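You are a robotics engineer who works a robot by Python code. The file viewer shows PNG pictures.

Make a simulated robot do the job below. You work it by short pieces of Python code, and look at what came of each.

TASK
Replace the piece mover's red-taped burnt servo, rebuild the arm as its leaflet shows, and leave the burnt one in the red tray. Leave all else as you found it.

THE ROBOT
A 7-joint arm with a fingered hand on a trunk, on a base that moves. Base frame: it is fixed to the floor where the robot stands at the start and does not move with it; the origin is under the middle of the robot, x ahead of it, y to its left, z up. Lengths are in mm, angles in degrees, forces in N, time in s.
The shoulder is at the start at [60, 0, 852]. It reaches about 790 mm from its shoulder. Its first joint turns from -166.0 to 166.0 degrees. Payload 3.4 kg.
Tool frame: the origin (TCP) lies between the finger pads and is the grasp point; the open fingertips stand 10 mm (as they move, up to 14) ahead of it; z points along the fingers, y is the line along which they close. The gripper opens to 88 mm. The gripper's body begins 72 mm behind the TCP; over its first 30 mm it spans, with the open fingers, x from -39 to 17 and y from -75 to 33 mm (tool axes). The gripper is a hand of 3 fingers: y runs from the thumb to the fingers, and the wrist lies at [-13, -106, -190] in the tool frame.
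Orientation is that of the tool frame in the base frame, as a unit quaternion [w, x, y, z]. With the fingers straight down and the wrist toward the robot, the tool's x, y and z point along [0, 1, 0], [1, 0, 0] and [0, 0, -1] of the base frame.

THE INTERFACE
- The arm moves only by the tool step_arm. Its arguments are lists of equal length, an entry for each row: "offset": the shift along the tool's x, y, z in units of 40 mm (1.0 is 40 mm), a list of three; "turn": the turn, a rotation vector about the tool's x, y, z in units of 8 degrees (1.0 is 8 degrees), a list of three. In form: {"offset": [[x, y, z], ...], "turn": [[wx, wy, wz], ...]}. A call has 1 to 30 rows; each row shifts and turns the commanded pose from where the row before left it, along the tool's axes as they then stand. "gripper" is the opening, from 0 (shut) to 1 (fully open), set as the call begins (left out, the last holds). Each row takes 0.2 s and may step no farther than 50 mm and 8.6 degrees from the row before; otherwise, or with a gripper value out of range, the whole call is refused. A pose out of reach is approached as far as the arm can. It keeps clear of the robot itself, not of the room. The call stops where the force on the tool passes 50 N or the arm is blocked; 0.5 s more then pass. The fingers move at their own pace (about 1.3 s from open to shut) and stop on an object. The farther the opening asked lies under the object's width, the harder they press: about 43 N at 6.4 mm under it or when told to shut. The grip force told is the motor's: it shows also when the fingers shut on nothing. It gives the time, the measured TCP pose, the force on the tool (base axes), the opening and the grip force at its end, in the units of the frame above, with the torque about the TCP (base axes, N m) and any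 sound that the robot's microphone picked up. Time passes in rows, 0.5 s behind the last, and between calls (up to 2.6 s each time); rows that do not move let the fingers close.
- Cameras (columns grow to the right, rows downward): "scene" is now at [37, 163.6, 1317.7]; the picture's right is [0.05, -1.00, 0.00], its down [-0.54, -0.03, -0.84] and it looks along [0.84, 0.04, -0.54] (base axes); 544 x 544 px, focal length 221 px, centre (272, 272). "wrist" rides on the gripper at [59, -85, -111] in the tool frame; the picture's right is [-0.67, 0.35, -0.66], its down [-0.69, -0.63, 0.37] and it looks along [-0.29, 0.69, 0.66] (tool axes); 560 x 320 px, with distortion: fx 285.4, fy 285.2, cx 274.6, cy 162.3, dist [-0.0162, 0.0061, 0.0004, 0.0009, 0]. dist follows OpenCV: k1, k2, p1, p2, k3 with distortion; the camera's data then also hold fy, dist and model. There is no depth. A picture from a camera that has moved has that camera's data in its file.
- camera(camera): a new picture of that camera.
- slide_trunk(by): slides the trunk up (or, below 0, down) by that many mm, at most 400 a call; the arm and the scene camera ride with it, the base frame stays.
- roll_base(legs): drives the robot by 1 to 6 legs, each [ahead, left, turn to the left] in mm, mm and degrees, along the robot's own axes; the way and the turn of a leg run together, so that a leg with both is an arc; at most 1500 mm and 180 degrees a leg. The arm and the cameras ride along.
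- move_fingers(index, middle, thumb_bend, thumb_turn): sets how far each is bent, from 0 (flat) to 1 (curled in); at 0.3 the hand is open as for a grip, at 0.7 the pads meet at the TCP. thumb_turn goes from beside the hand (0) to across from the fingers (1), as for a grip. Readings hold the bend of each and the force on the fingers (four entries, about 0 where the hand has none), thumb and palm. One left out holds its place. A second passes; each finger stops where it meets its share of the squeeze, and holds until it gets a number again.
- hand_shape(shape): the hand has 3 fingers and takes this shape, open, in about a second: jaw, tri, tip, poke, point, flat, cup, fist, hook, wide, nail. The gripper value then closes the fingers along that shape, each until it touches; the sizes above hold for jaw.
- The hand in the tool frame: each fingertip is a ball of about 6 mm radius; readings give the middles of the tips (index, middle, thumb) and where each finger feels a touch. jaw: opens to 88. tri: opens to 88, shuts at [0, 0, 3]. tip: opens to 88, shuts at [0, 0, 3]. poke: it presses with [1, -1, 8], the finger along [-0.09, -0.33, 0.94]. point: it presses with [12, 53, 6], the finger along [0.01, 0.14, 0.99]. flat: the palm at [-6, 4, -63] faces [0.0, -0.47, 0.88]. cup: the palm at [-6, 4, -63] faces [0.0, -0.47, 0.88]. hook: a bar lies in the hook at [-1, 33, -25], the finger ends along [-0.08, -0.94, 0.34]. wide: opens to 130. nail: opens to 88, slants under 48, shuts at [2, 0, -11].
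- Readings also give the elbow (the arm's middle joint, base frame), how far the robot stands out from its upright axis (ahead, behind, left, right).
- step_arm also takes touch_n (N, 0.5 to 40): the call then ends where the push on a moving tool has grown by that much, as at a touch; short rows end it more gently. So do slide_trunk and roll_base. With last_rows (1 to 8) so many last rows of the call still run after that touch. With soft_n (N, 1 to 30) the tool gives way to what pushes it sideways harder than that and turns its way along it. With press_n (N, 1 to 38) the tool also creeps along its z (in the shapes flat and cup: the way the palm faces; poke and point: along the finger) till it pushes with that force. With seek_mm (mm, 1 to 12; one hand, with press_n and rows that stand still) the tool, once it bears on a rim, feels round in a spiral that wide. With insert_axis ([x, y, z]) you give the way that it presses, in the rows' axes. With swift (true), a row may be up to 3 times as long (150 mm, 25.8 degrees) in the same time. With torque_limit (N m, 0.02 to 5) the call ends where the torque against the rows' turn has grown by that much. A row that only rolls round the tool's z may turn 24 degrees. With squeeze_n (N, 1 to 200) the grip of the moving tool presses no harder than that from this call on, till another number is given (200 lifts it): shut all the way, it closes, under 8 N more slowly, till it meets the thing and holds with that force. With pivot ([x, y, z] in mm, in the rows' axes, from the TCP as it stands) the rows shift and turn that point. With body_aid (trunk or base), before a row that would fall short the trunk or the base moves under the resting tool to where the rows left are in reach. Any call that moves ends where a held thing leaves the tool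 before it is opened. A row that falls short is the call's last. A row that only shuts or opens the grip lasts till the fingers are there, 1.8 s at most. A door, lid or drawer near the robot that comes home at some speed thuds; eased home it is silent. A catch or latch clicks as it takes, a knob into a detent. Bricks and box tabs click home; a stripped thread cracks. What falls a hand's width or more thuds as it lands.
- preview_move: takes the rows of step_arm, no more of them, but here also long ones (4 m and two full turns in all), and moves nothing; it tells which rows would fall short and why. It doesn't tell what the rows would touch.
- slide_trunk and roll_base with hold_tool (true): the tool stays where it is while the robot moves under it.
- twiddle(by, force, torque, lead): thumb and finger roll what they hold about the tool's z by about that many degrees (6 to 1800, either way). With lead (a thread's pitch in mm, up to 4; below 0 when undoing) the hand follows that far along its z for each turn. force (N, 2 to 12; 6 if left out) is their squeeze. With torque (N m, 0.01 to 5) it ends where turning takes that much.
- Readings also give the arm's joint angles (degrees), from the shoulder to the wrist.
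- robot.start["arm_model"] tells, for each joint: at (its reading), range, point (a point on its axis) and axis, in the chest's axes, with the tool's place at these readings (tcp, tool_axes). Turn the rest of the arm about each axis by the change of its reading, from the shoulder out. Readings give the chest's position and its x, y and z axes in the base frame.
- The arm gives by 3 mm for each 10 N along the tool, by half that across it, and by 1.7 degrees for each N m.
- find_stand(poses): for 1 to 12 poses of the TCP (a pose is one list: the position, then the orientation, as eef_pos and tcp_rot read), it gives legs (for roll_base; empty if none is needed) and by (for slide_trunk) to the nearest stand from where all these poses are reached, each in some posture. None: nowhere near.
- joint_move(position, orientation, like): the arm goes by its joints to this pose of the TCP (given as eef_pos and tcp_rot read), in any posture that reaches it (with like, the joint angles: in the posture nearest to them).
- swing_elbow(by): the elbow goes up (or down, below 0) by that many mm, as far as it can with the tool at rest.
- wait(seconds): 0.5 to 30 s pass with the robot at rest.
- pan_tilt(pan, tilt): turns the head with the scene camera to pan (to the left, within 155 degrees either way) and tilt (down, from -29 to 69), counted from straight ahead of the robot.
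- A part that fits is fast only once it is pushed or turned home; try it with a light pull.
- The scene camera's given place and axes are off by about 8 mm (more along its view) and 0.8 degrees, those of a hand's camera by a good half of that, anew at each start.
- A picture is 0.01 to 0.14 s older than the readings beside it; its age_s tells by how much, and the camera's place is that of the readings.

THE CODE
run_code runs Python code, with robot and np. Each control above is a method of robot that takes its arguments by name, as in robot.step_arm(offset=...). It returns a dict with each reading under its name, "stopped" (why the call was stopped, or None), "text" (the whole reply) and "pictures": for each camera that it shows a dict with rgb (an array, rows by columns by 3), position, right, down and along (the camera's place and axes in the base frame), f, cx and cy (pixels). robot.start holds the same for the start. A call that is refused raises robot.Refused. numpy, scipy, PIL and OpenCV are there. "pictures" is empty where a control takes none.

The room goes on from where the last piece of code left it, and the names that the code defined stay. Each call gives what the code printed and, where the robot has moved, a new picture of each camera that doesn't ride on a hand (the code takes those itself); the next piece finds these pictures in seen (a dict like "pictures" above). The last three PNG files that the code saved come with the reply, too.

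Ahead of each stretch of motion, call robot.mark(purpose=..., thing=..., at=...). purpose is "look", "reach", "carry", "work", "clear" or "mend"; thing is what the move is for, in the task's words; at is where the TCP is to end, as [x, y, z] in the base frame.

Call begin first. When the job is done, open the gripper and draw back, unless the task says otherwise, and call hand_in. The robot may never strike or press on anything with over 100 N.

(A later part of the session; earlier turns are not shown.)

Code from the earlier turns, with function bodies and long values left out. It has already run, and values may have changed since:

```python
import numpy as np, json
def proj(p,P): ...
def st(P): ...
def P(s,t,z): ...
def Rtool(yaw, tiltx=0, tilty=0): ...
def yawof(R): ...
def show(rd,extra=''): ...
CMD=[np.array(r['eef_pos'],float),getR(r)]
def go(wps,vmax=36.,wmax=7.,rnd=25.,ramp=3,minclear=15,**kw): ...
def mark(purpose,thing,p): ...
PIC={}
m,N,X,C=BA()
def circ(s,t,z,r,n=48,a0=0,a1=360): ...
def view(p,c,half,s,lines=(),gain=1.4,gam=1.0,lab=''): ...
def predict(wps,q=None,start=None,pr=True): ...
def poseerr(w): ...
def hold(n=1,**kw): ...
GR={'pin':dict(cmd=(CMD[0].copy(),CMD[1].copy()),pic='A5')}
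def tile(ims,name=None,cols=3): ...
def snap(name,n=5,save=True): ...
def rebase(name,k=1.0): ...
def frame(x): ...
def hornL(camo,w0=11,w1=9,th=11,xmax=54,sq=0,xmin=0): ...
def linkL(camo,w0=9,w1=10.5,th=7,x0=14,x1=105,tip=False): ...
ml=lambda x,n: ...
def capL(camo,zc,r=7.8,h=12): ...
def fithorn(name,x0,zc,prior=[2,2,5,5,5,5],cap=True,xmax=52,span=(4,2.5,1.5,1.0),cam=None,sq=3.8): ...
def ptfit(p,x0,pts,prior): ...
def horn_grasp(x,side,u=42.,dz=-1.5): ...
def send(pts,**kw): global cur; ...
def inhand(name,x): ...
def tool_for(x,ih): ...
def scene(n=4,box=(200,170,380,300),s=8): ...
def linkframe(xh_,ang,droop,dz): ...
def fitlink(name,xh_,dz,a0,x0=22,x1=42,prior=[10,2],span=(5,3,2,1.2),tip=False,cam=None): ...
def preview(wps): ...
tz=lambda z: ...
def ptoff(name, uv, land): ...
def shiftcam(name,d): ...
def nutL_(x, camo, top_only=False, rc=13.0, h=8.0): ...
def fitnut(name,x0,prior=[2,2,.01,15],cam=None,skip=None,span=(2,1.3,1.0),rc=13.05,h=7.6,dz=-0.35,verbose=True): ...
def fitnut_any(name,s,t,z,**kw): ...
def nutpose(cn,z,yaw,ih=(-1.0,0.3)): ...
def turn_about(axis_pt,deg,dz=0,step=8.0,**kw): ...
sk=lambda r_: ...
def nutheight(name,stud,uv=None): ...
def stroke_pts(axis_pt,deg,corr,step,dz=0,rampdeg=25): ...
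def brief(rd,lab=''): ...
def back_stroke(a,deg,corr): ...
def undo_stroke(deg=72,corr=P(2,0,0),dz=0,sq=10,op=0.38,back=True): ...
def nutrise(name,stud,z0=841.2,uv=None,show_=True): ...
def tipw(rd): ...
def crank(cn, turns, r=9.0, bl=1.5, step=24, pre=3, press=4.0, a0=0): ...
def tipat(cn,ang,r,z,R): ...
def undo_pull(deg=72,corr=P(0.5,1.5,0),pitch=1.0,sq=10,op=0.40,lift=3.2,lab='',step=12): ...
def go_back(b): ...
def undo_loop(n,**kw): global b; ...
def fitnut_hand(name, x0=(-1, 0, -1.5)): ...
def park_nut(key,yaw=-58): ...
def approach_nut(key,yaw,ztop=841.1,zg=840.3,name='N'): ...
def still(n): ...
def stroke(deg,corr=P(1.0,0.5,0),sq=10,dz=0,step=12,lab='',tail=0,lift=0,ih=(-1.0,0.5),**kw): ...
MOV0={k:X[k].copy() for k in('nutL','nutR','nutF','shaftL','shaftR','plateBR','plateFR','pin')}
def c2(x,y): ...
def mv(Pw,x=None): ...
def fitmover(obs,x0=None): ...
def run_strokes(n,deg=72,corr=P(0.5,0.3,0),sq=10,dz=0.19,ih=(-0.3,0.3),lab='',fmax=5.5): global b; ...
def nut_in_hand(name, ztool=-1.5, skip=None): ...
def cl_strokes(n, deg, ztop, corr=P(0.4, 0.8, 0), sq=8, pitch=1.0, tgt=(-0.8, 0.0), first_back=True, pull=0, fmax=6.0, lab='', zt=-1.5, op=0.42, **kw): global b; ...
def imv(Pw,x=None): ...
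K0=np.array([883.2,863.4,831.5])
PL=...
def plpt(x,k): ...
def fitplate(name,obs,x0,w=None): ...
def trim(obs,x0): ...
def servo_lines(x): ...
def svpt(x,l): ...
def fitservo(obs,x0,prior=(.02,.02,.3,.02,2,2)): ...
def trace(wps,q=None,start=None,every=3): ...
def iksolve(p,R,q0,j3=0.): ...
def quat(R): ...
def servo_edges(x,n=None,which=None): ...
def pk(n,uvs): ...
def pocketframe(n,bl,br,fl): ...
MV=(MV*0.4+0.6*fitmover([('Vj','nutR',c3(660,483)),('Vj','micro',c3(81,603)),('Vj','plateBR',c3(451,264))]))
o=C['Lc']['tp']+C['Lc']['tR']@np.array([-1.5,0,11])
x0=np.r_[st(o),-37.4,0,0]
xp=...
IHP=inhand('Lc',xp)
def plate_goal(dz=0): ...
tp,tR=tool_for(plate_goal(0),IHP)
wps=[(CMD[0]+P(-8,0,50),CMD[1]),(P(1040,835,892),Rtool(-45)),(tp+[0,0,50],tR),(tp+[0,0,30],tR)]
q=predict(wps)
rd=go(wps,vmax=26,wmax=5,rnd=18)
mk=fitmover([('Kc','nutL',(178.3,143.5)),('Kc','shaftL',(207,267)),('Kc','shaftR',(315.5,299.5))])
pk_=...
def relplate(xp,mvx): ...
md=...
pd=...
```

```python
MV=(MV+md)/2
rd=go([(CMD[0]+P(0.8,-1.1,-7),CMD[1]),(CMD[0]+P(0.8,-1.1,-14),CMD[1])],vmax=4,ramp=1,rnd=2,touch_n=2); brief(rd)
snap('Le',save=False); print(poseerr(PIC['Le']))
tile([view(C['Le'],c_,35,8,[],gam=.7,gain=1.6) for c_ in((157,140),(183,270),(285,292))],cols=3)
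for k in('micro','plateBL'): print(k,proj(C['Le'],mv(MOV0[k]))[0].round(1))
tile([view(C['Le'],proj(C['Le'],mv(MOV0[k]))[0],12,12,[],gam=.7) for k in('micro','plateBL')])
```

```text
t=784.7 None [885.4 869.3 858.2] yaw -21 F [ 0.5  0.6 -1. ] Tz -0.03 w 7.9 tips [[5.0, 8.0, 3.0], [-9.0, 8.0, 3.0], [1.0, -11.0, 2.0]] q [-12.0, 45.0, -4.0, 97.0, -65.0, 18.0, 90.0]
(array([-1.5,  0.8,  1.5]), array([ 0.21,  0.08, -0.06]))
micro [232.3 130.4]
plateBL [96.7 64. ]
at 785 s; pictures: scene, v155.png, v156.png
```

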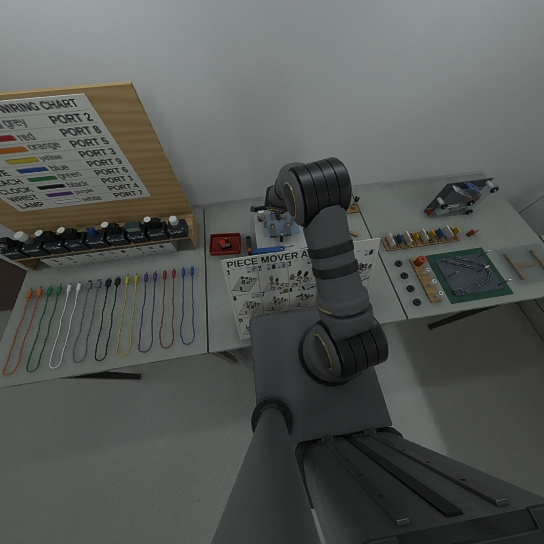

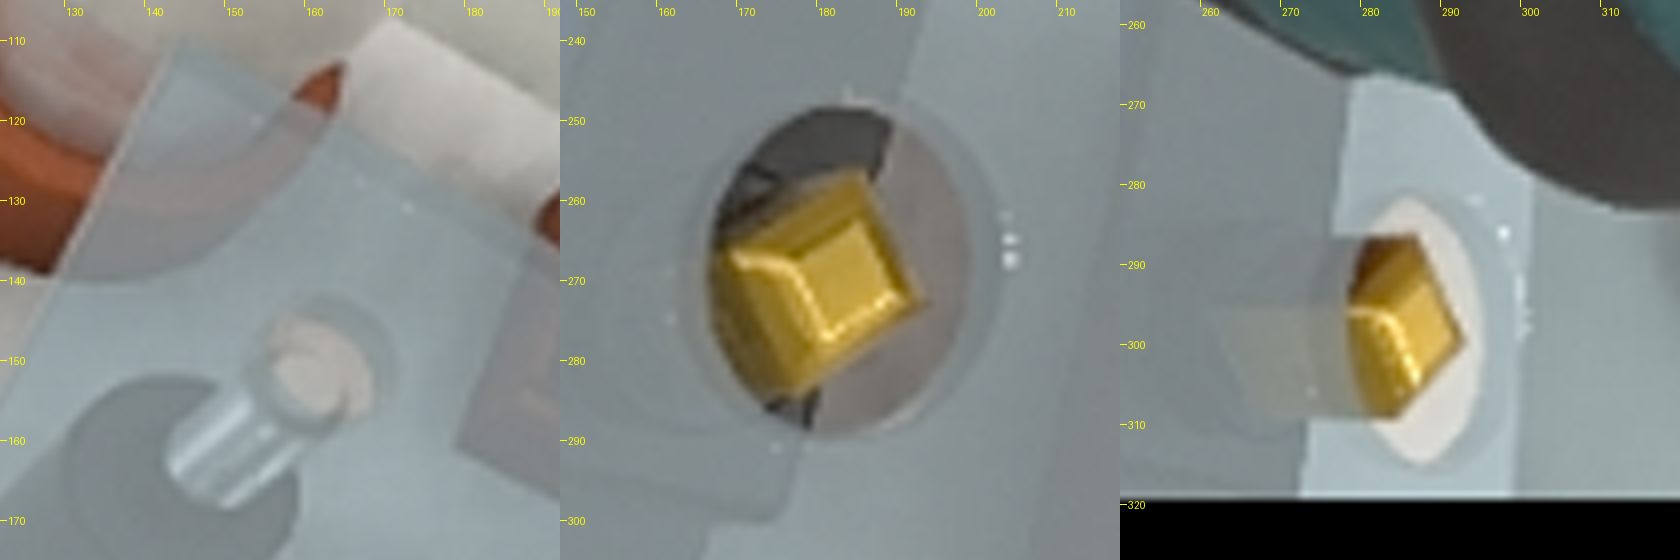

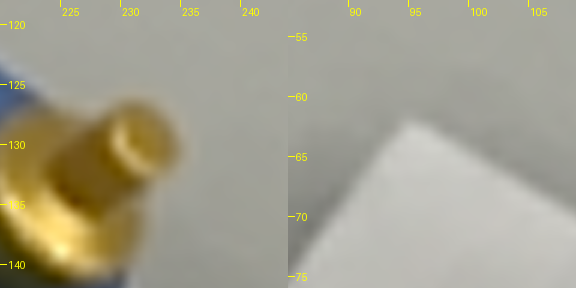

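```python
me=fitmover([('Le','nutL',(160,153.3)),('Le','shaftL',(183.5,269.7)),('Le','shaftR',(287.5,298)),('Le','micro',(232,129.7)),('Le','plateBL',(95.2,61.7))])
pe=fitplate('Le',{'hL':(162,151),'sL':(183,268.6),'sR':(287,298.2),'BL':(144.8,110),'knob':(273.5,217)},plate_goal(17),w={'knob':.5})
r=relplate(pe,me); print(r)
d=-(np.mean([r[k][:2] for k in r],0)-[0.1,0.3]); print(d)
if np.linalg.norm(d)<2.0:
    p=CMD[0]+P(d[0]*0.8,d[1]*0.8,0)
    rd=go([(p+[0,0,-1.5],CMD[1]),(p+[0,0,-20],CMD[1])],vmax=2.5,ramp=1,rnd=0.5,touch_n=2.5); show(rd)
    snap('Lf',save=True); print(poseerr(PIC['Lf']))
    tile([view(C['Lf'],c_,35,8,[],gam=.7,gain=1.6) for c_ in((160,143),(188,270),(290,292))],cols=3)
```

```text
mover [ 1.95  4.44 -0.92] res [-0.9  1.4  0.1 -1.6 -0.3 -0.4 -0.5  0.2  0.5  1.6]
plate [885.3 867.5 848.8  -1.3  -0.1   0.2] res [ 0.8  0.   0.1 -0.6 -0.2  0.2 -1.   0.1  0.6  0.7]
{'hL': [-0.2, 0.0, 17.4], 'hR': [-0.2, -0.7, 17.1], 'hF': [-0.7, -0.3, 17.4]}
[0.46666667 0.63333333]
 t=787.0 stop= stopped in row 9: the force on the tool changed by as much as was asked; the commanded pose now lies on the row's line, as far along as the tool got tcp [886.8 870.4 843.3] yaw -20.7 zax [ 0.024 -0.034] F [-1.2 -0.2 -0.8] Tq [-0.02  0.02  0.02] w 7.9 grip 14.0 ff [9.4, 5.4, 0.1, 0.1, 13.0, 0.0]
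   q [-12.7, 47.1, -4.4, 96.4, -68.7, 16.5, 93.6] elbow [ 878.7  558.8 1264.2] clear {'up': 167, 'el': 161, 'fore': 94, 'hand': 121} trunk 5.0 {'touch': [[4.3, 5.6, 2.9], [-6.2, 4.1, 2.6], [0.8, -8.4, 2.1]]}
(array([-0.9,  1.2, -0.6]), array([ 0.23,  0.06, -0.04]))
at 787 s; pictures: scene, v157.png, v158.png
```

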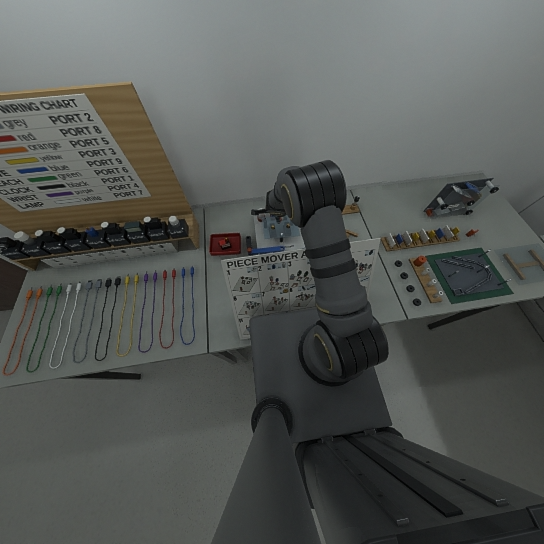

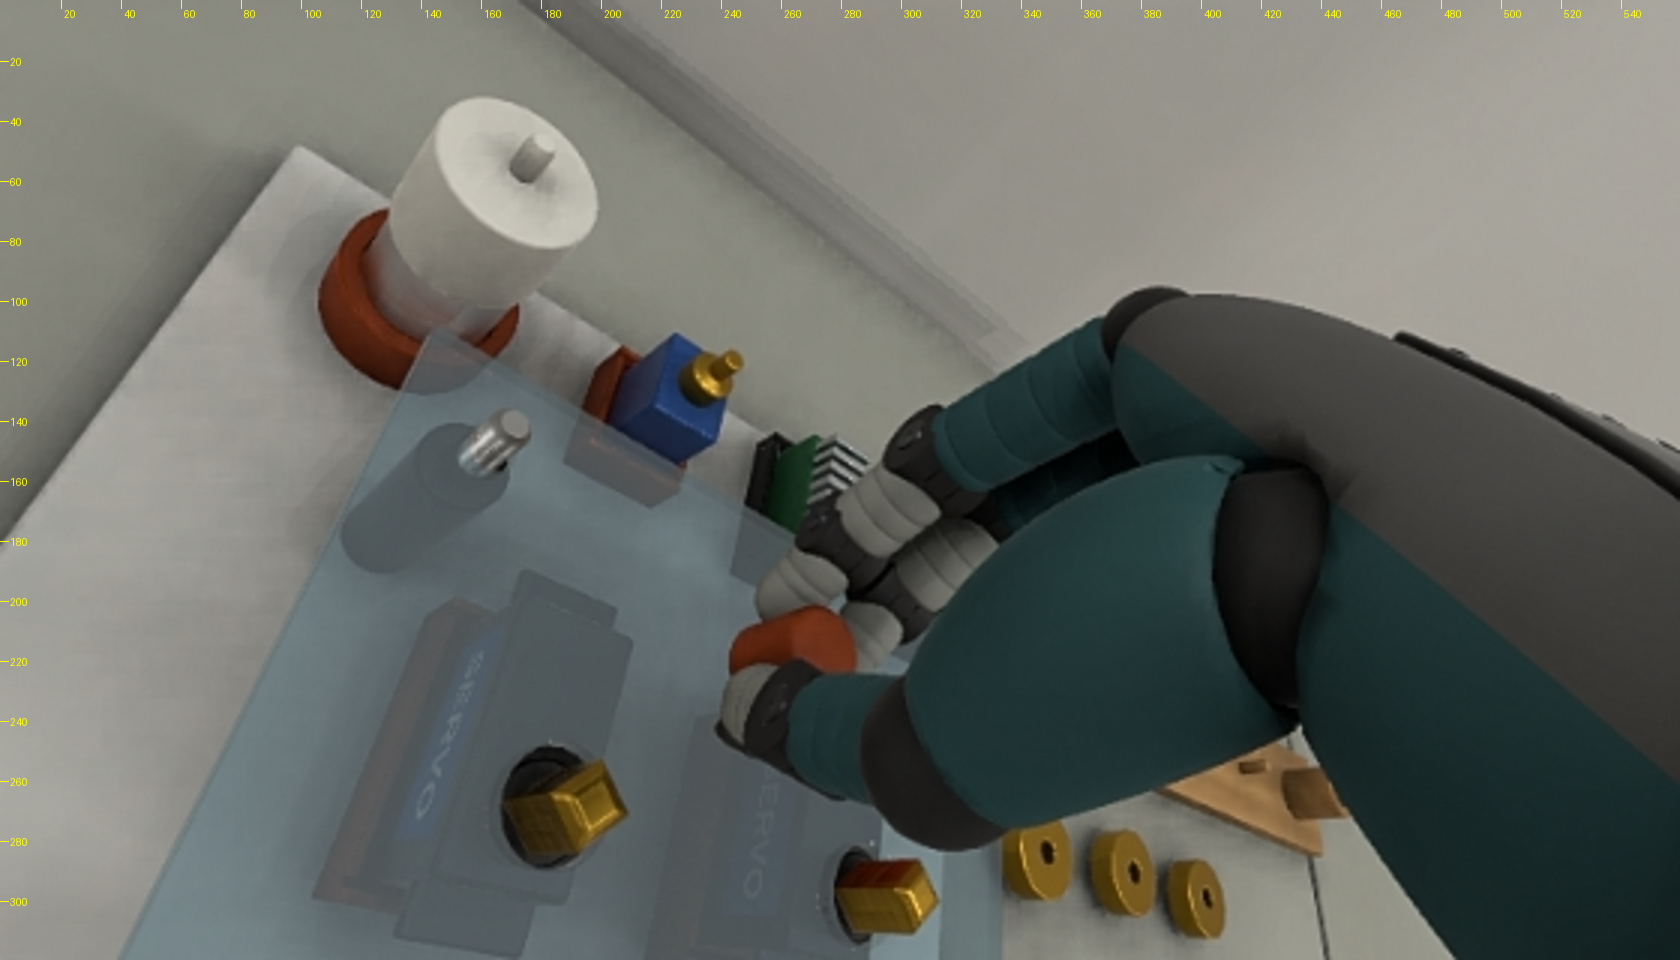

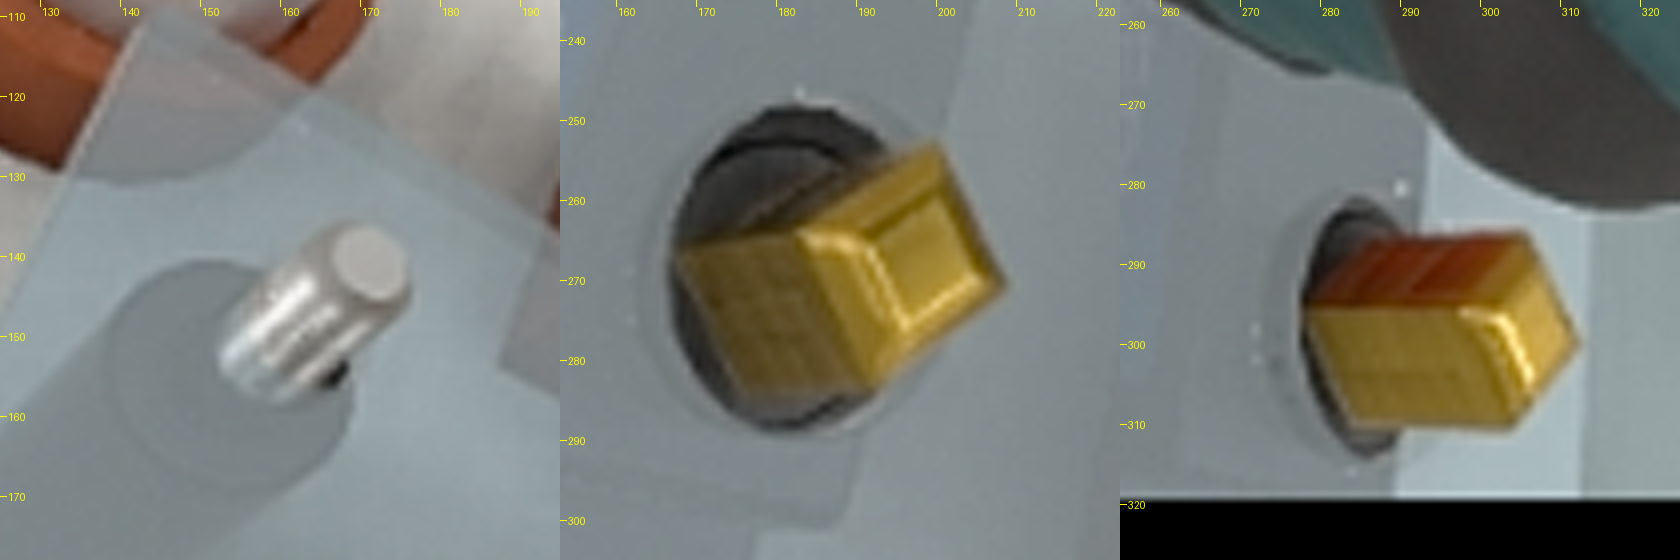

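```python
p=CMD[0]+P(-0.6,-0.2,0)
rd=send([(p+[0,0,-z],CMD[1].copy()) for z in(1,2.2,3.4,4.6,5.6)],touch_n=5); show(rd)
snap('Lg',save=False); print(poseerr(PIC['Lg']))
tile([view(C['Lg'],c_,35,8,[],gam=.7,gain=1.6) for c_ in((160,143),(188,270),(290,292))],cols=3)
```

```text
t=788.2 stop= stopped in row 4: the force on the tool changed by as much as was asked; the commanded pose now lies on the row's line, as far along as the tool got tcp [886.4 870.6 843.1] yaw -20.7 zax [ 0.024 -0.034] F [ 1.  -0.6  0.5] Tq [ 0.04 -0.01  0.03] w 7.9 grip 13.8 ff [10.7, 6.1, 0.0, 0.0, 13.0, 0.0]
   q [-13.0, 47.1, -4.6, 96.3, -68.7, 16.5, 93.9] elbow [ 876.1  562.4 1264. ] clear {'up': 167, 'el': 161, 'fore': 94, 'hand': 121} trunk 5.0 {'touch': [[5.6, 5.6, 3.6], [-6.2, 3.9, 3.4], [0.7, -8.2, 2.1]]}
(array([-0.8,  1.5, -0.6]), array([ 0.25,  0.03, -0.06]))
at 788 s; pictures: scene, v159.png
```

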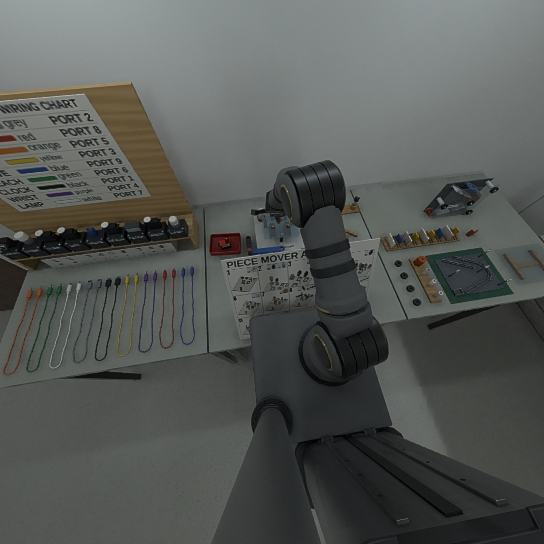

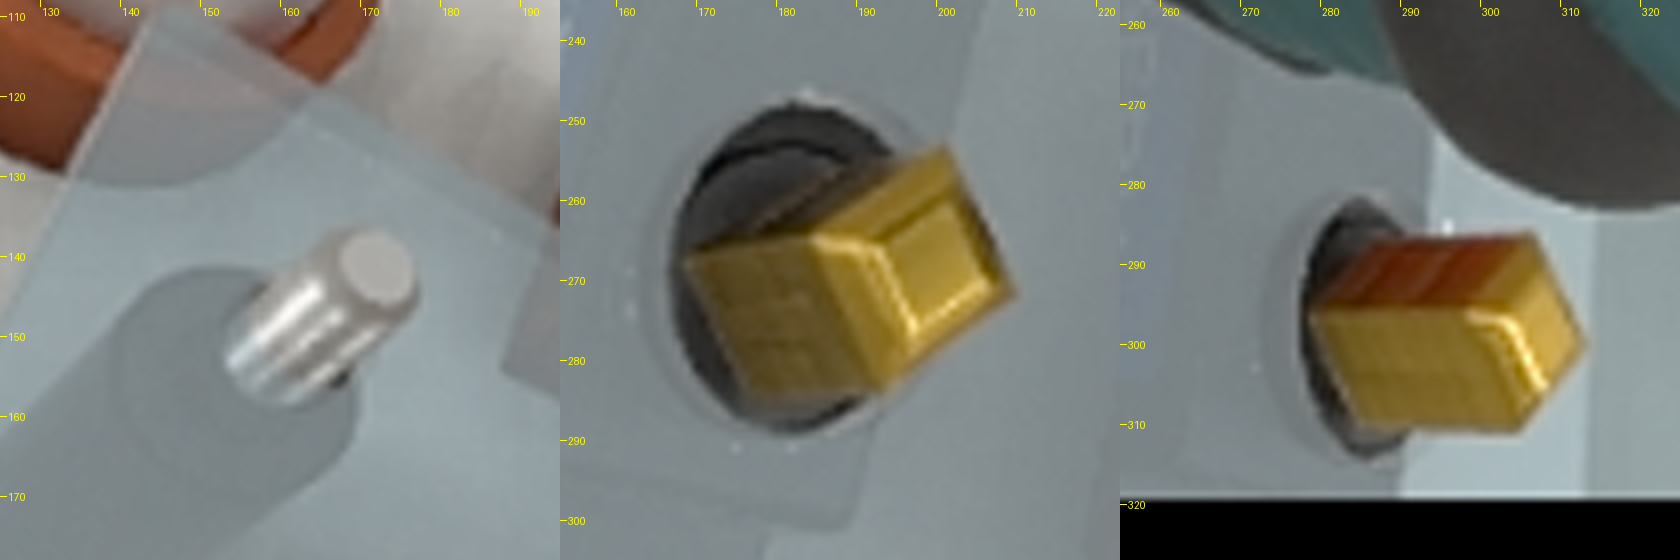

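```python
mg=fitmover([('Lg','nutL',(172.3,141.3)),('Lg','shaftL',(200.3,267.5)),('Lg','shaftR',(308,298.7))])
pg_=fitplate('Lg',{'hL':(162,150.5),'sL':(182.7,268.6),'sR':(286.7,298),'BL':(145,109.3),'knob':(273.5,217)},plate_goal(3),w={'knob':.5})
print(relplate(pg_,mg)); print(relplate(pk_,mk))
def bosslines(mvx,z,r): return [circ(*st(mv(MOV0[k],mvx))[:2],z,r) for k in('shaftL','shaftR')]
def holelines(xp,r,dz):
    o,R=frame(xp); a=np.radians(np.linspace(0,360,40)); return [o+(PL[k]*[1,1,0]+np.c_[r*np.cos(a),r*np.sin(a),np.full(40,dz)])@R.T for k in('sL','sR')]
tile([view(C[n],c_,28,10,bosslines(m_,830,7.2)+holelines(x_,9.3,-3.6),gam=.6,gain=2) for n,m_,x_,cs in(('Lg',mg,pg_,((183,269),(288,294))),('Kc',mk,pk_,((185,270),(291,294)))) for c_ in cs],cols=2)
```

```text
mover [ 1.51  4.63 -1.12] res [-0.4  1.  -0.2 -1.1  0.5  0.4]
plate [885.7 868.5 833.6  -1.2   0.6   0.3] res [ 0.9  0.1  0.1 -0.6 -0.3  0.2 -1.1  0.1  0.7  0.8]
{'hL': [0.4, 0.6, 2.5], 'hR': [0.4, 0.4, 2.0], 'hF': [0.3, 0.5, 1.5]}
{'hL': [0.4, 1.1, -0.9], 'hR': [0.4, -0.3, 0.8], 'hF': [-0.6, 0.4, -1.9]}
at 788 s; pictures: v160.png
```

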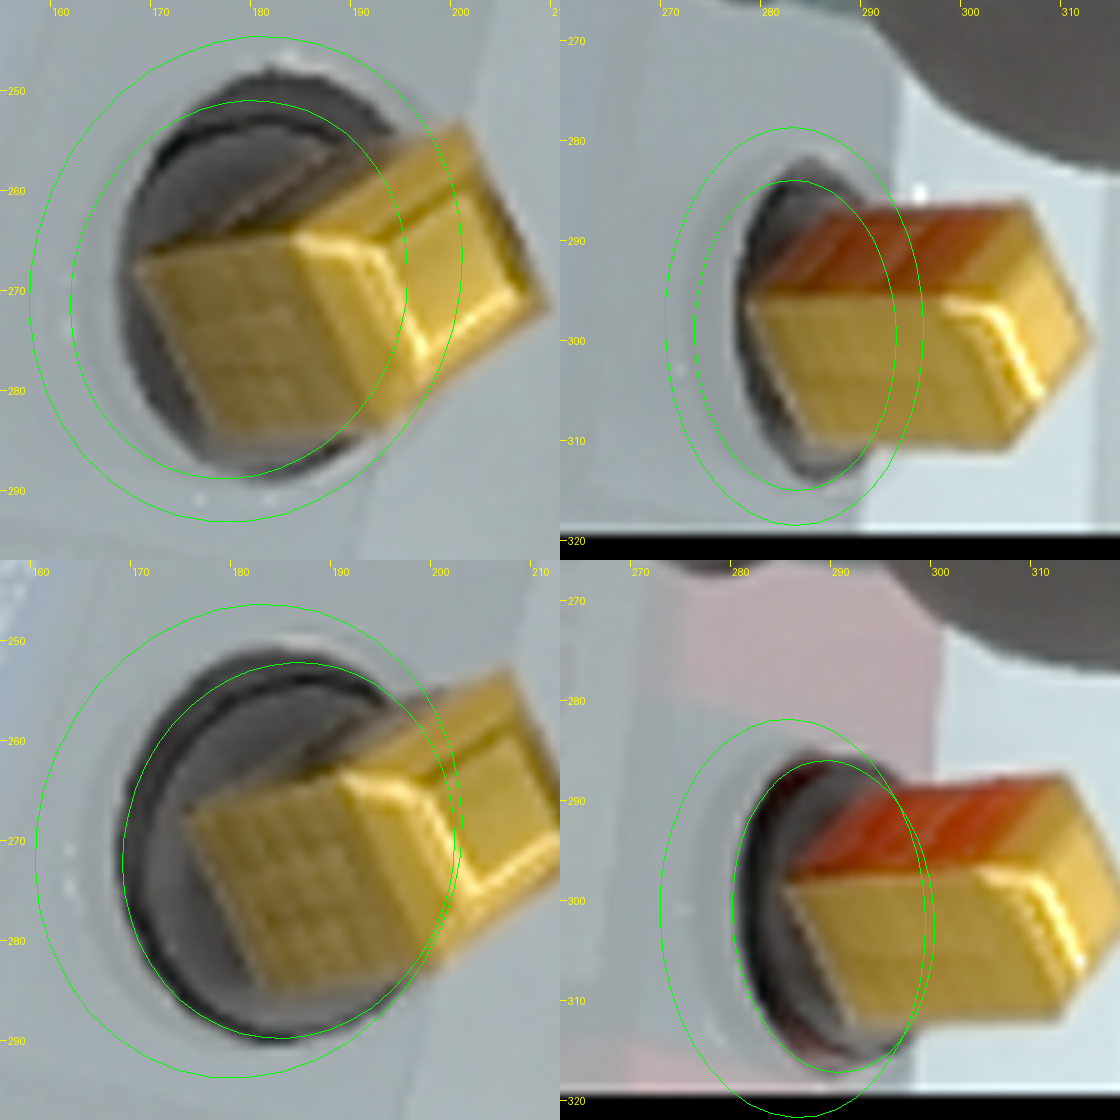

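```python
p=CMD[0]+P(0.3,-1.1,0)
rd=send([(p+[0,0,0.5],CMD[1].copy())]+[(p+[0,0,-z],CMD[1].copy()) for z in(0,1.2,2.4,3.6,4.8,5.8)],touch_n=5); show(rd)
snap('Lh',save=False); print(poseerr(PIC['Lh']))
tile([view(C['Lh'],c_,35,8,[],gam=.7,gain=1.6) for c_ in((160,143),(188,270),(290,292))],cols=3)
```

```text
t=790.5 stop= stopped in row 7: the force on the tool changed by as much as was asked; the commanded pose now lies on the row's line, as far along as the tool got tcp [886.4 868.6 840.3] yaw -20.7 zax [ 0.024 -0.036] F [-1.6 -0.7  0.2] Tq [0.06 0.01 0.02] w 8.3 grip 13.7 ff [10.6, 6.1, 0.0, 0.1, 13.4, 0.0]
   q [-13.7, 47.4, -5.5, 96.6, -69.3, 15.9, 95.0] elbow [ 874.   562.  1264.5] clear {'up': 167, 'el': 160, 'fore': 92, 'hand': 120} trunk 5.0 {'touch': [[4.4, 6.7, 3.9], [-5.9, 4.4, 4.2], [1.3, -8.2, 1.6]]}
(array([-0.4,  1.2, -0.1]), array([ 0.22,  0.04, -0.07]))
at 790 s; pictures: scene, v161.png
```

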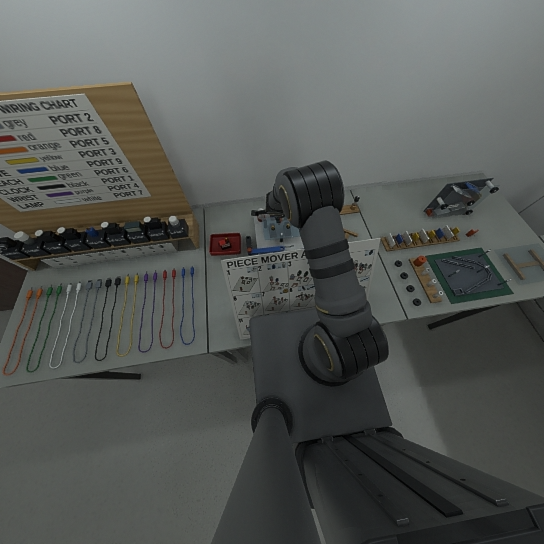

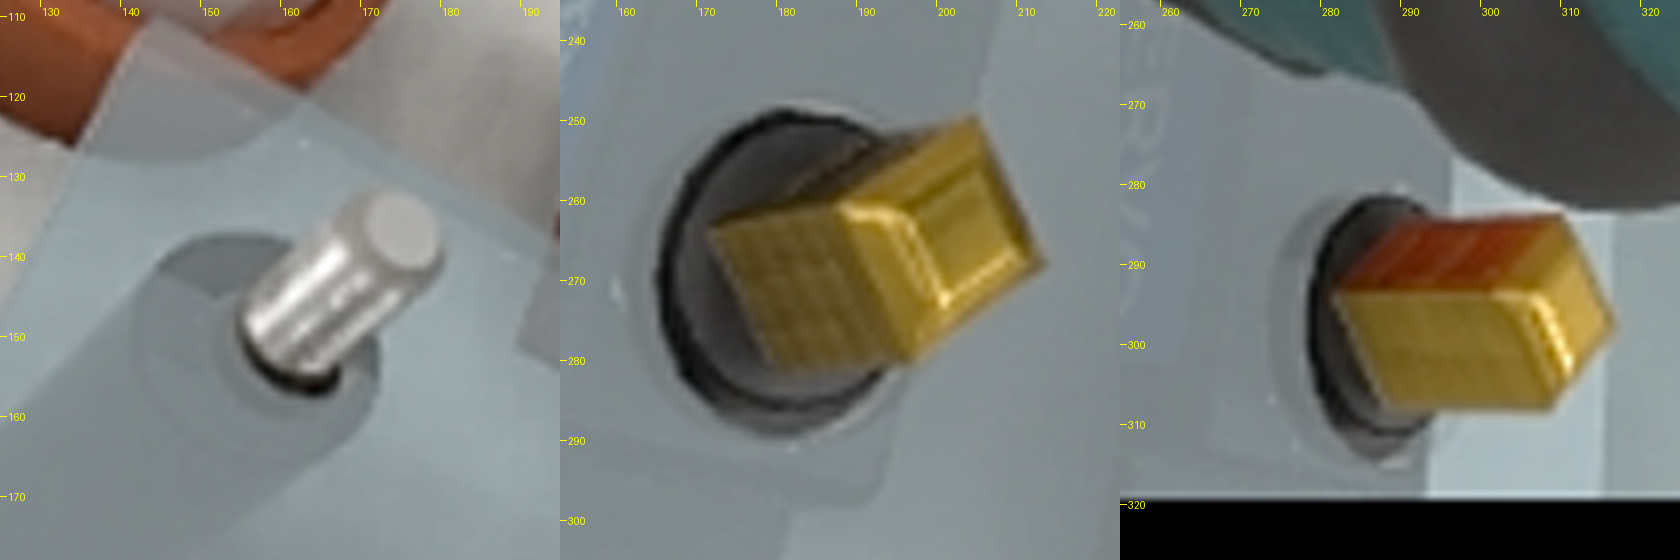

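```python
rd=send([(CMD[0]+P(-0.2,0.55,0),CMD[1].copy())])
mark('clear','the clear plate',CMD[0]+[0,0,40])
rd=send([(CMD[0]+[0,0,1.5],CMD[1].copy())],gripper=0.40); brief(rd)
snap('Li',save=True); print(poseerr(PIC['Li']))
tile([view(C['Li'],c_,35,8,[],gam=.7,gain=1.6) for c_ in((160,143),(188,270),(270,225))],cols=3)
for key in('nutL','nutR','nutF'):
    cn=mv(MOV0[key])*[1,1,0]; q=iksolve(*nutpose(cn,842,-60),[-14,50,-4,90,-55,40,120],j3=-3)
    for y in(10,0,-10,-20,-90,-100,-110,-120):
        print(key,y,end=' '); predict([nutpose(cn,842,y)],q=q,start=nutpose(cn,842,-60))
```

```text
t=791.5 None [886.3 869.5 841.3] yaw -21 F [-0.6  0.   0. ] Tz 0.03 w 13.0 tips [[6.0, 11.0, 2.0], [-9.0, 10.0, 3.0], [1.0, -16.0, 2.0]] q [-13.0, 47.0, -5.0, 97.0, -69.0, 16.0, 94.0]
(array([ 0.1,  0.8, -0.7]), array([ 0.12,  0.1 , -0.05]))
nutL 10 pred q [ -5.  49.   5.  94. -82.   1.  77.] elbow [ 902.2  569.4 1258.3] end {'up': 162, 'el': 154, 'fore': 98, 'hand': 129} worst {'up': 136, 'el': 107, 'fore': 92, 'hand': 125} err 0.0
nutL 0 pred q [-16.  49.  -6.  94. -75.   3.  86.] elbow [ 866.   563.2 1258.4] end {'up': 164, 'el': 155, 'fore': 94, 'hand': 126} worst {'up': 136, 'el': 107, 'fore': 92, 'hand': 125} err 0.0
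nutL -10 pred q [-19.  49.  -7.  93. -70.  10.  92.] elbow [ 855.4  561.7 1256.3] end {'up': 164, 'el': 153, 'fore': 92, 'hand': 125} worst {'up': 136, 'el': 107, 'fore': 92, 'hand': 125} err 0.0
nutL -20 pred q [-20.  50.  -6.  91. -65.  18.  96.] elbow [ 848.8  562.3 1252.2] end {'up': 162, 'el': 149, 'fore': 93, 'hand': 128} worst {'up': 136, 'el': 107, 'fore': 93, 'hand': 128} err 0.0
nutL -90 pred q [-22.  77.  -2.  39. -33.  80. 121.] elbow [ 826.5  595.6 1137.1] end {'up': 78, 'el': 31, 'fore': 72, 'hand': 220} worst {'up': 78, 'el': 31, 'fore': 72, 'hand': 170} err 0.0
nutL -100 pred q [-21.  94.  -2.   6. -30.  98. 121.] elbow [ 833.3  593.2 1058.2] end {'up': 27, 'el': -48, 'fore': 19, 'hand': 234} worst {'up': 27, 'el': -48, 'fore': 19, 'hand': 170} err 4.0
nutL -110 pred q [-20.  79.   0.  35. -27.  91. 135.] elbow [ 833.9  598.9 1129.1] end {'up': 71, 'el': 23, 'fore': 69, 'hand': 228} worst {'up': 20, 'el': -59, 'fore': 10, 'hand': 170} err 28.9
nutL -120 pred q [-18.  79.   2.  34. -24.  95. 142.] elbow [ 839.   600.7 1128.9] end {'up': 71, 'el': 23, 'fore': 71, 'hand': 222} worst {'up': 17, 'el': -61, 'fore': 4, 'hand': 139} err 43.3
nutR 10 pred q [-13.  51. -24.  95. -82. -23.  83.] elbow [ 886.1  572.4 1250.6] end {'up': 157, 'el': 146, 'fore': 96, 'hand': 127} worst {'up': 147, 'el': 130, 'fore': 93, 'hand': 123} err 0.0
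nutR 0 pred q [-15.  50. -23.  97. -78. -15.  88.] elbow [ 878.   568.7 1254.2] end {'up': 160, 'el': 150, 'fore': 93, 'hand': 123} worst {'up': 147, 'el': 130, 'fore': 93, 'hand': 123} err 0.0
nutR -10 pred q [-15.  49. -20.  97. -78.  -6.  96.] elbow [ 877.4  566.3 1257.6] end {'up': 162, 'el': 153, 'fore': 93, 'hand': 123} worst {'up': 147, 'el': 130, 'fore': 93, 'hand': 123} err 0.0
nutR -20 pred q [ -9.  48. -10.  96. -76.   7.  98.] elbow [ 893.7  566.5 1261.2] end {'up': 164, 'el': 157, 'fore': 96, 'hand': 126} worst {'up': 147, 'el': 130, 'fore': 96, 'hand': 126} err 0.0
nutR -90 pred q [-11.  67.  -2.  59. -38.  67. 119.] elbow [ 876.3  600.3 1184.5] end {'up': 110, 'el': 79, 'fore': 107, 'hand': 218} worst {'up': 110, 'el': 79, 'fore': 107, 'hand': 168} err 0.0
nutR -100 pred q [-10.  72.  -1.  48. -34.  76. 123.] elbow [ 877.5  606.4 1159.5] end {'up': 91, 'el': 54, 'fore': 95, 'hand': 236} worst {'up': 91, 'el': 54, 'fore': 95, 'hand': 168} err 0.0
nutR -110 pred q [ -9.  80.  -1.  33. -31.  87. 126.] elbow [ 880.6  610.9 1122.7] end {'up': 63, 'el': 18, 'fore': 73, 'hand': 255} worst {'up': 63, 'el': 18, 'fore': 73, 'hand': 168} err 0.0
nutR -120 pred q [ -8.  81.  -0.  31. -28.  91. 133.] elbow [ 884.8  611.7 1118.3] end {'up': 59, 'el': 14, 'fore': 71, 'hand': 249} worst {'up': 20, 'el': -42, 'fore': 34, 'hand': 168} err 11.1
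nutF 10 pred q [  15.   39.   18.  117. -169.   11.  153.] elbow [ 962.4  537.7 1293.2] end {'up': 183, 'el': 193, 'fore': 48, 'hand': 51} worst {'up': 174, 'el': 172, 'fore': 44, 'hand': 47} err 0.0
nutF 0 pred q [   3.   38.    8.  118. -155.   13.  154.] elbow [ 928.2  537.7 1297.8] end {'up': 184, 'el': 198, 'fore': 45, 'hand': 47} worst {'up': 174, 'el': 172, 'fore': 44, 'hand': 47} err 0.0
nutF -10 pred q [  -9.   38.   -2.  117. -138.   14.  153.] elbow [ 893.8  535.6 1298.2] end {'up': 185, 'el': 199, 'fore': 44, 'hand': 47} worst {'up': 174, 'el': 172, 'fore': 44, 'hand': 47} err 0.0
nutF -20 pred q [ -21.   39.  -11.  116. -115.   14.  146.] elbow [ 860.6  531.6 1294.4] end {'up': 185, 'el': 196, 'fore': 46, 'hand': 49} worst {'up': 174, 'el': 172, 'fore': 46, 'hand': 49} err 0.0
nutF -90 pred q [-19.  54.  -0.  84. -40.  62. 133.] elbow [ 849.   570.3 1239.3] end {'up': 153, 'el': 135, 'fore': 98, 'hand': 141} worst {'up': 153, 'el': 135, 'fore': 74, 'hand': 91} err 0.0
nutF -100 pred q [-18.  57.  -0.  78. -35.  68. 137.] elbow [ 849.9  577.7 1226.1] end {'up': 143, 'el': 121, 'fore': 103, 'hand': 160} worst {'up': 143, 'el': 121, 'fore': 74, 'hand': 91} err 0.0
nutF -110 pred q [-17.  60.  -0.  71. -30.  75. 141.] elbow [ 852.   584.9 1211.9] end {'up': 133, 'el': 106, 'fore': 106, 'hand': 178} worst {'up': 133, 'el': 106, 'fore': 74, 'hand': 91} err 0.0
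nutF -120 pred q [-16.  64.  -0.  64. -25.  81. 146.] elbow [ 855.5  591.6 1197.1] end {'up': 122, 'el': 91, 'fore': 106, 'hand': 192} worst {'up': 122, 'el': 91, 'fore': 74, 'hand': 91} err 0.0
at 792 s; pictures: scene, v162.png, v163.png
```

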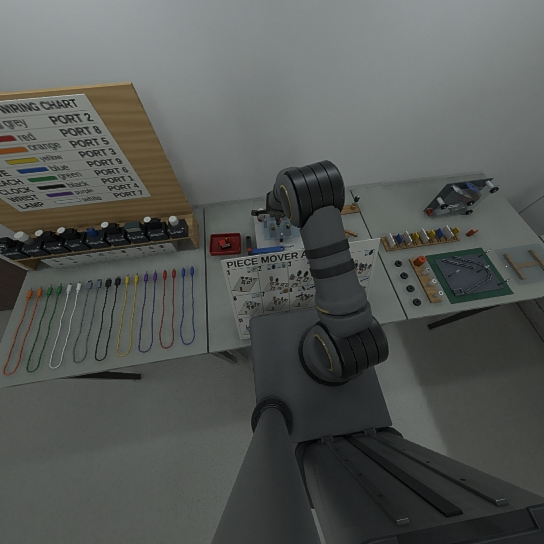

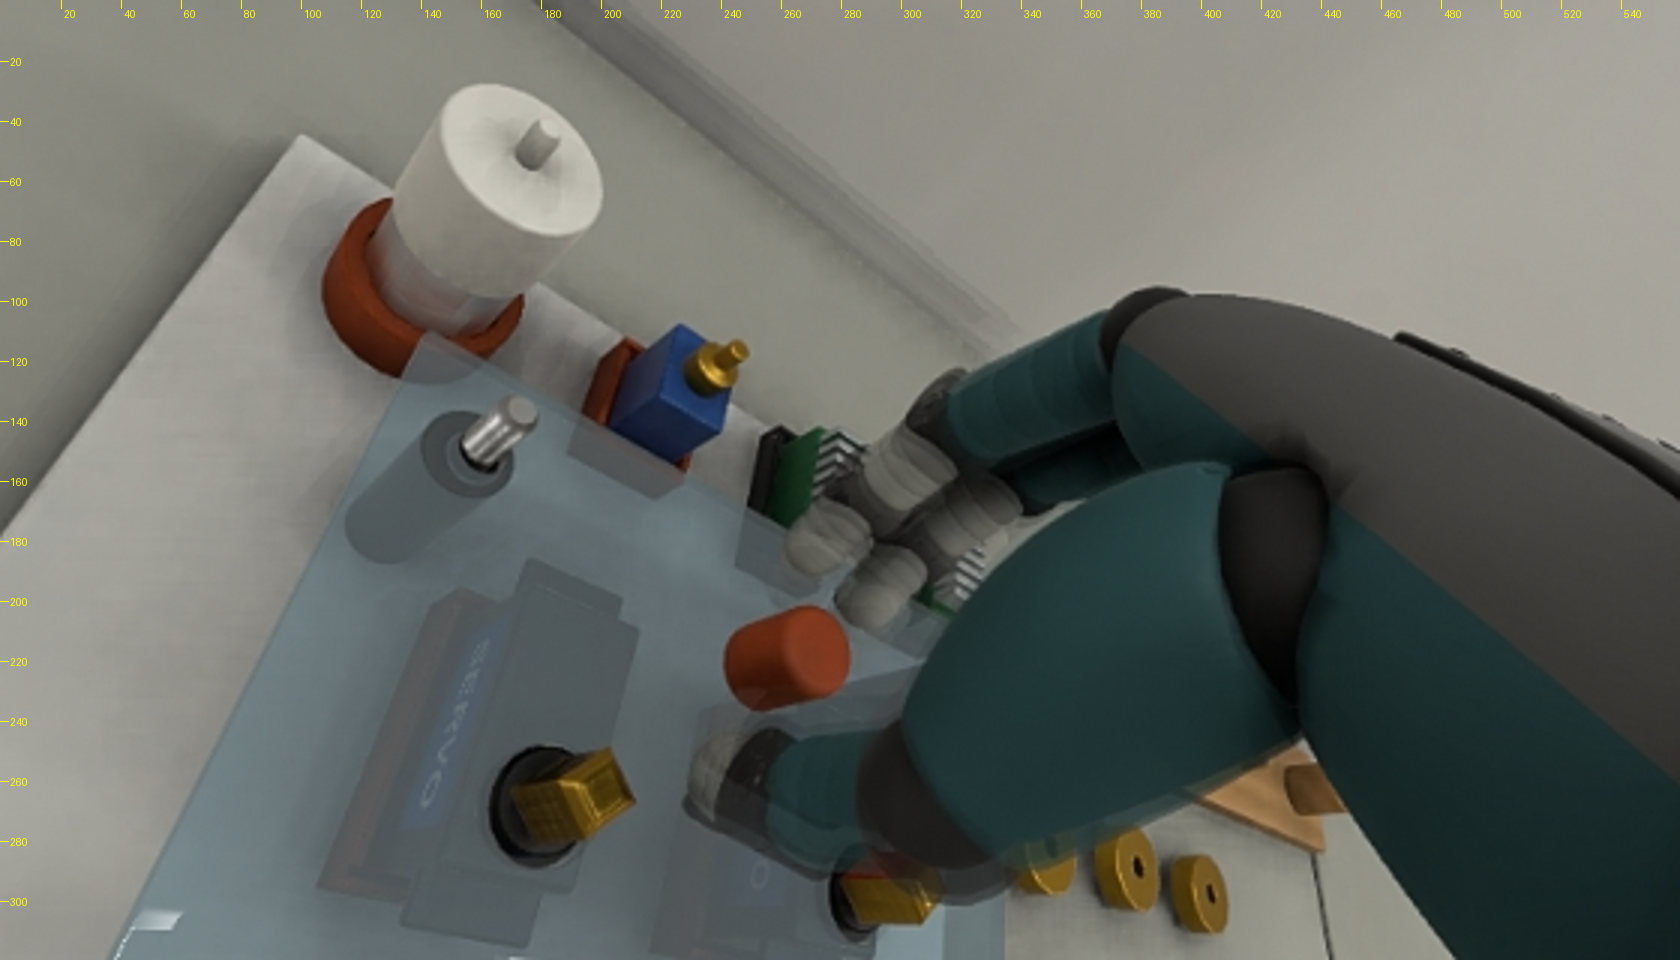

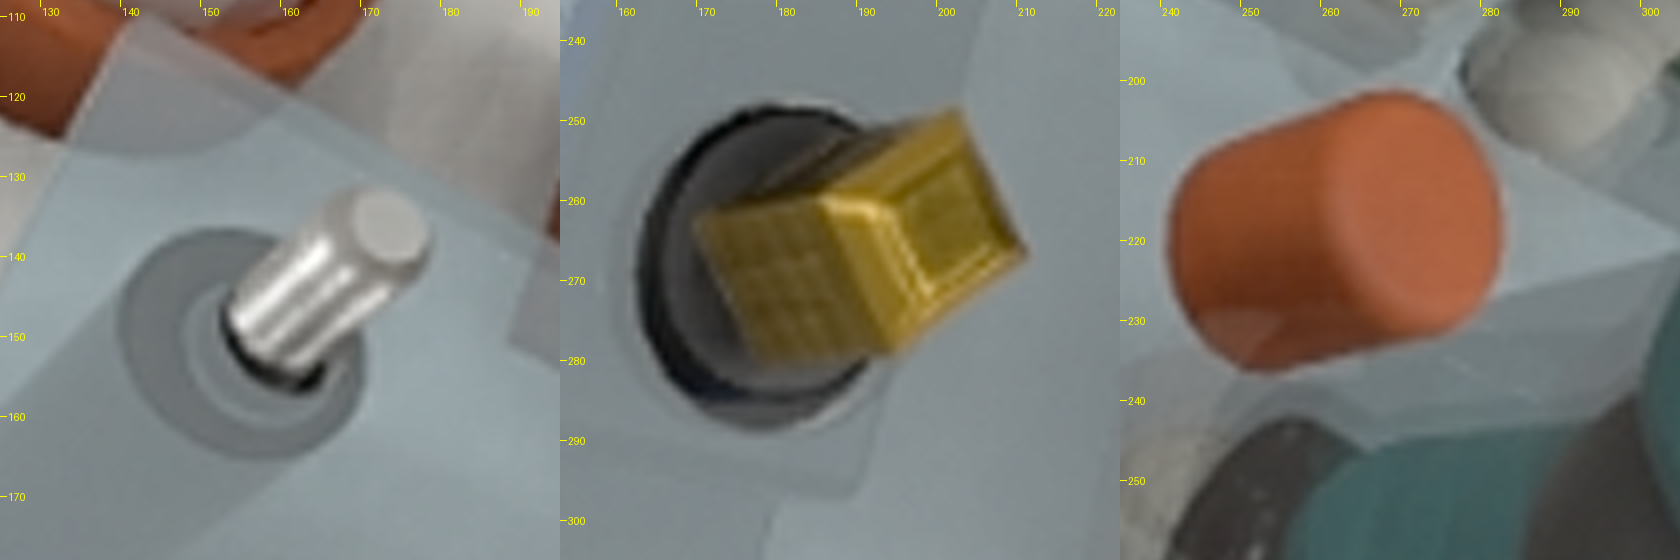

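```python
def fetch_hover(key,yaw=-58,name='Q'):
    cn=P(*GR[key][:2],0)
    mark('reach','a brass nut on the table',nutpose(cn,790.5,yaw)[0])
    wps=[(CMD[0]+[0,0,max(8,876-CMD[0][2])],CMD[1]),nutpose(cn,872,yaw),nutpose(cn,806,yaw)]
    predict(wps+[nutpose(cn,790,yaw)])
    rd=go(wps,vmax=30,rnd=18,gripper=0.44); show(rd)
    snap(name+'a',save=False); x,Ls=fitnut_any(name+'a',*GR[key][:2],790.5,prior=[3,3,.01,15],span=(5,3,2,1.2)); print(poseerr(PIC[name+'a']))
    im=view(C[name+'a'],x[:3],45,6,Ls,gam=.7)
    rebase(name+'a',0.8); cn=P(x[0],x[1],0)
    rd=go([nutpose(cn,787,yaw,(-1.0,0))],vmax=3.5,ramp=1,touch_n=2); brief(rd)
    snap(name+'b',save=False); ih,x,Ls=nut_in_hand(name+'b',ztool=-0.3); print('in hand',ih.round(1),x.round(1),poseerr(PIC[name+'b']))
    tile([im,view(C[name+'b'],(262,218),45,6,Ls,gam=.7)]); return ih
rebase('Li',0.6)
ih=fetch_hover('nutF',name='Q1')
```

```text
pred q [ -5.  61. -11.  84. -57.  26. 109.] elbow [ 906.2  595.1 1210. ] end {'up': 128, 'el': 104, 'fore': 87, 'hand': 160} worst {'up': 128, 'el': 104, 'fore': 87, 'hand': 120} err 0.0
 t=794.8 stop= None tcp [1029.2  869.3  806.1] yaw -58.1 zax [-0.    -0.002] F [-0.2  0.2  0.5] Tq [ 0.01 -0.01 -0.02] w 38.9 grip 0.1 ff [0.0, 0.0, 0.1, 0.0, 0.1, 0.0]
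   q [-5.1, 58.2, -10.3, 85.4, -55.4, 27.3, 106.7] elbow [ 908.6  590.9 1224.9] clear {'up': 137, 'el': 115, 'fore': 93, 'hand': 156} trunk 5.0 {}
Q1a nut [1027.37  867.21  790.5    26.75] ang 26.7 med 0.22
(array([-0. ,  0.1, -0.3]), array([-0.03,  0.12, -0.1 ]))
 t=797.0 stopped in row 7: the force on the tool changed by as much as was asked; the commanded pose now lies on the row's line, as far along as the tool got [1027.5  867.9  789.6] yaw -58 F [-0.3  1.1  1.9] Tz 0.02 w 39.6 tips [[5.0, 24.0, 3.0], [-9.0, 25.0, 4.0], [1.0, -26.0, 1.0]] q [-6.0, 61.0, -11.0, 84.0, -56.0, 26.0, 109.0]
in hand [-2.3  1.5 -0.3] [1029.6  867.7  790.1   -3.9] (array([-0. ,  0.5,  0.2]), array([-0.09,  0.08,  0.04]))
at 797 s; pictures: scene, v164.png
```

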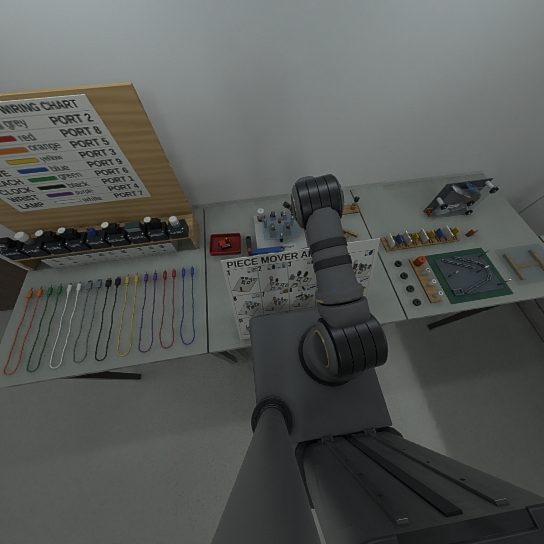

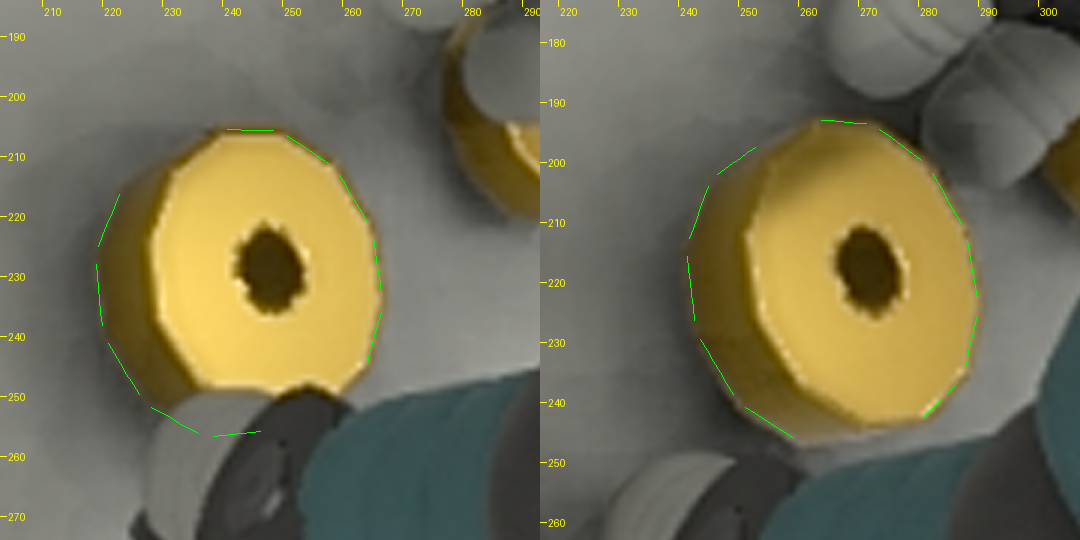

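```python
def grip_nut(ih,sq=9):
    rd=send([(CMD[0]+CMD[1]@np.array([(ih[0]+1)*.6,ih[1]*.6,-0.7]),CMD[1].copy())],gripper=0.0,squeeze_n=sq); brief(rd); print(rd['finger forces'])
    for i in range(2):
        if rd['finger forces'][4]<sq*0.7 or rd['gripper_width']>23: rd=hold(2); print(rd['finger forces'],rd['gripper_width'])
    return rd
rd=grip_nut(ih); snap('Q1c',save=False); print(st(C['Q1c']['tp']),rd.get('touch'))
def to_stud(key,yaw,name,zh=862):
    cn=mv(MOV0[key])*[1,1,0]
    mark('carry','a brass nut, onto its stud',nutpose(cn,845,yaw)[0])
    wps=[(CMD[0]+[0,0,876-CMD[0][2]],CMD[1]),nutpose(cn,880,yaw),nutpose(cn,zh,yaw)]
    predict(wps+[nutpose(cn,843,yaw)])
    rd=go(wps,vmax=28,rnd=18); show(rd)
    snap(name); print(poseerr(PIC[name]))
    for k in('nutL','nutR','nutF','shaftL','shaftR','knob','micro','plateBL','plateBR'): print(k,proj(C[name],mv(MOV0[k]))[0].round(1),end='; ')
to_stud('nutL',-12,'Q1d',zh=864)
tile([view(C[k],(255,222),45,8,[],gam=.7) for k in('Q1c','Q1d')])
```

```text
t=797.7 None [1028.2  868.   789.9] yaw -58 F [-0.4  0.  -1.1] Tz 0.01 w 26.9 tips [[5.0, 18.0, 3.0], [-9.0, 18.0, 3.0], [0.0, -20.0, 2.0]] q [-6.0, 61.0, -11.0, 84.0, -56.0, 26.0, 108.0]
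[0.0, 0.0, 0.0, 0.1, 0.2, 0.1]
[4.6, 3.1, 0.0, 0.1, 7.4, 0.1] 20.9
[1028.2  868.   790.2] [[4.0, 12.0, 3.0], [-7.8, 11.4, 3.3], [-1.0, -12.3, 2.1]]
pred q [-18.  49.  -5.  93. -70.  13.  93.] elbow [ 858.2  561.9 1256.3] end {'up': 164, 'el': 153, 'fore': 93, 'hand': 125} worst {'up': 132, 'el': 108, 'fore': 88, 'hand': 125} err 0.0
 t=802.0 stop= None tcp [828.2 885.1 864. ] yaw -12.0 zax [0.006 0.002] F [-0.5  0.2  0.2] Tq [-0.01 -0.01 -0.02] w 21.6 grip 8.9 ff [4.6, 4.1, 0.0, 0.1, 8.2, 0.0]
   q [-15.8, 46.2, -2.3, 93.6, -67.0, 15.2, 88.0] elbow [ 866.4  558.1 1267.6] clear {'up': 170, 'el': 166, 'fore': 102, 'hand': 125} trunk 4.0 {'touch': [[3.7, 11.0, 2.7], [-8.7, 12.3, 2.0], [-0.8, -11.6, 2.0]]}
(array([-1.6,  1.4, -0.3]), array([-0.11, -0.32, -0.01]))
nutL [245.  230.8]; nutR [364.1 301.5]; nutF [291.4 440.1]; shaftL [264.5 336. ]; shaftR [342.1 367.8]; knob [313.8 294.9]; micro [291.8 202. ]; plateBL [182.1 137.6]; plateBR [345.1 250.5];
at 802 s; pictures: scene, v165.png, v166.png
```

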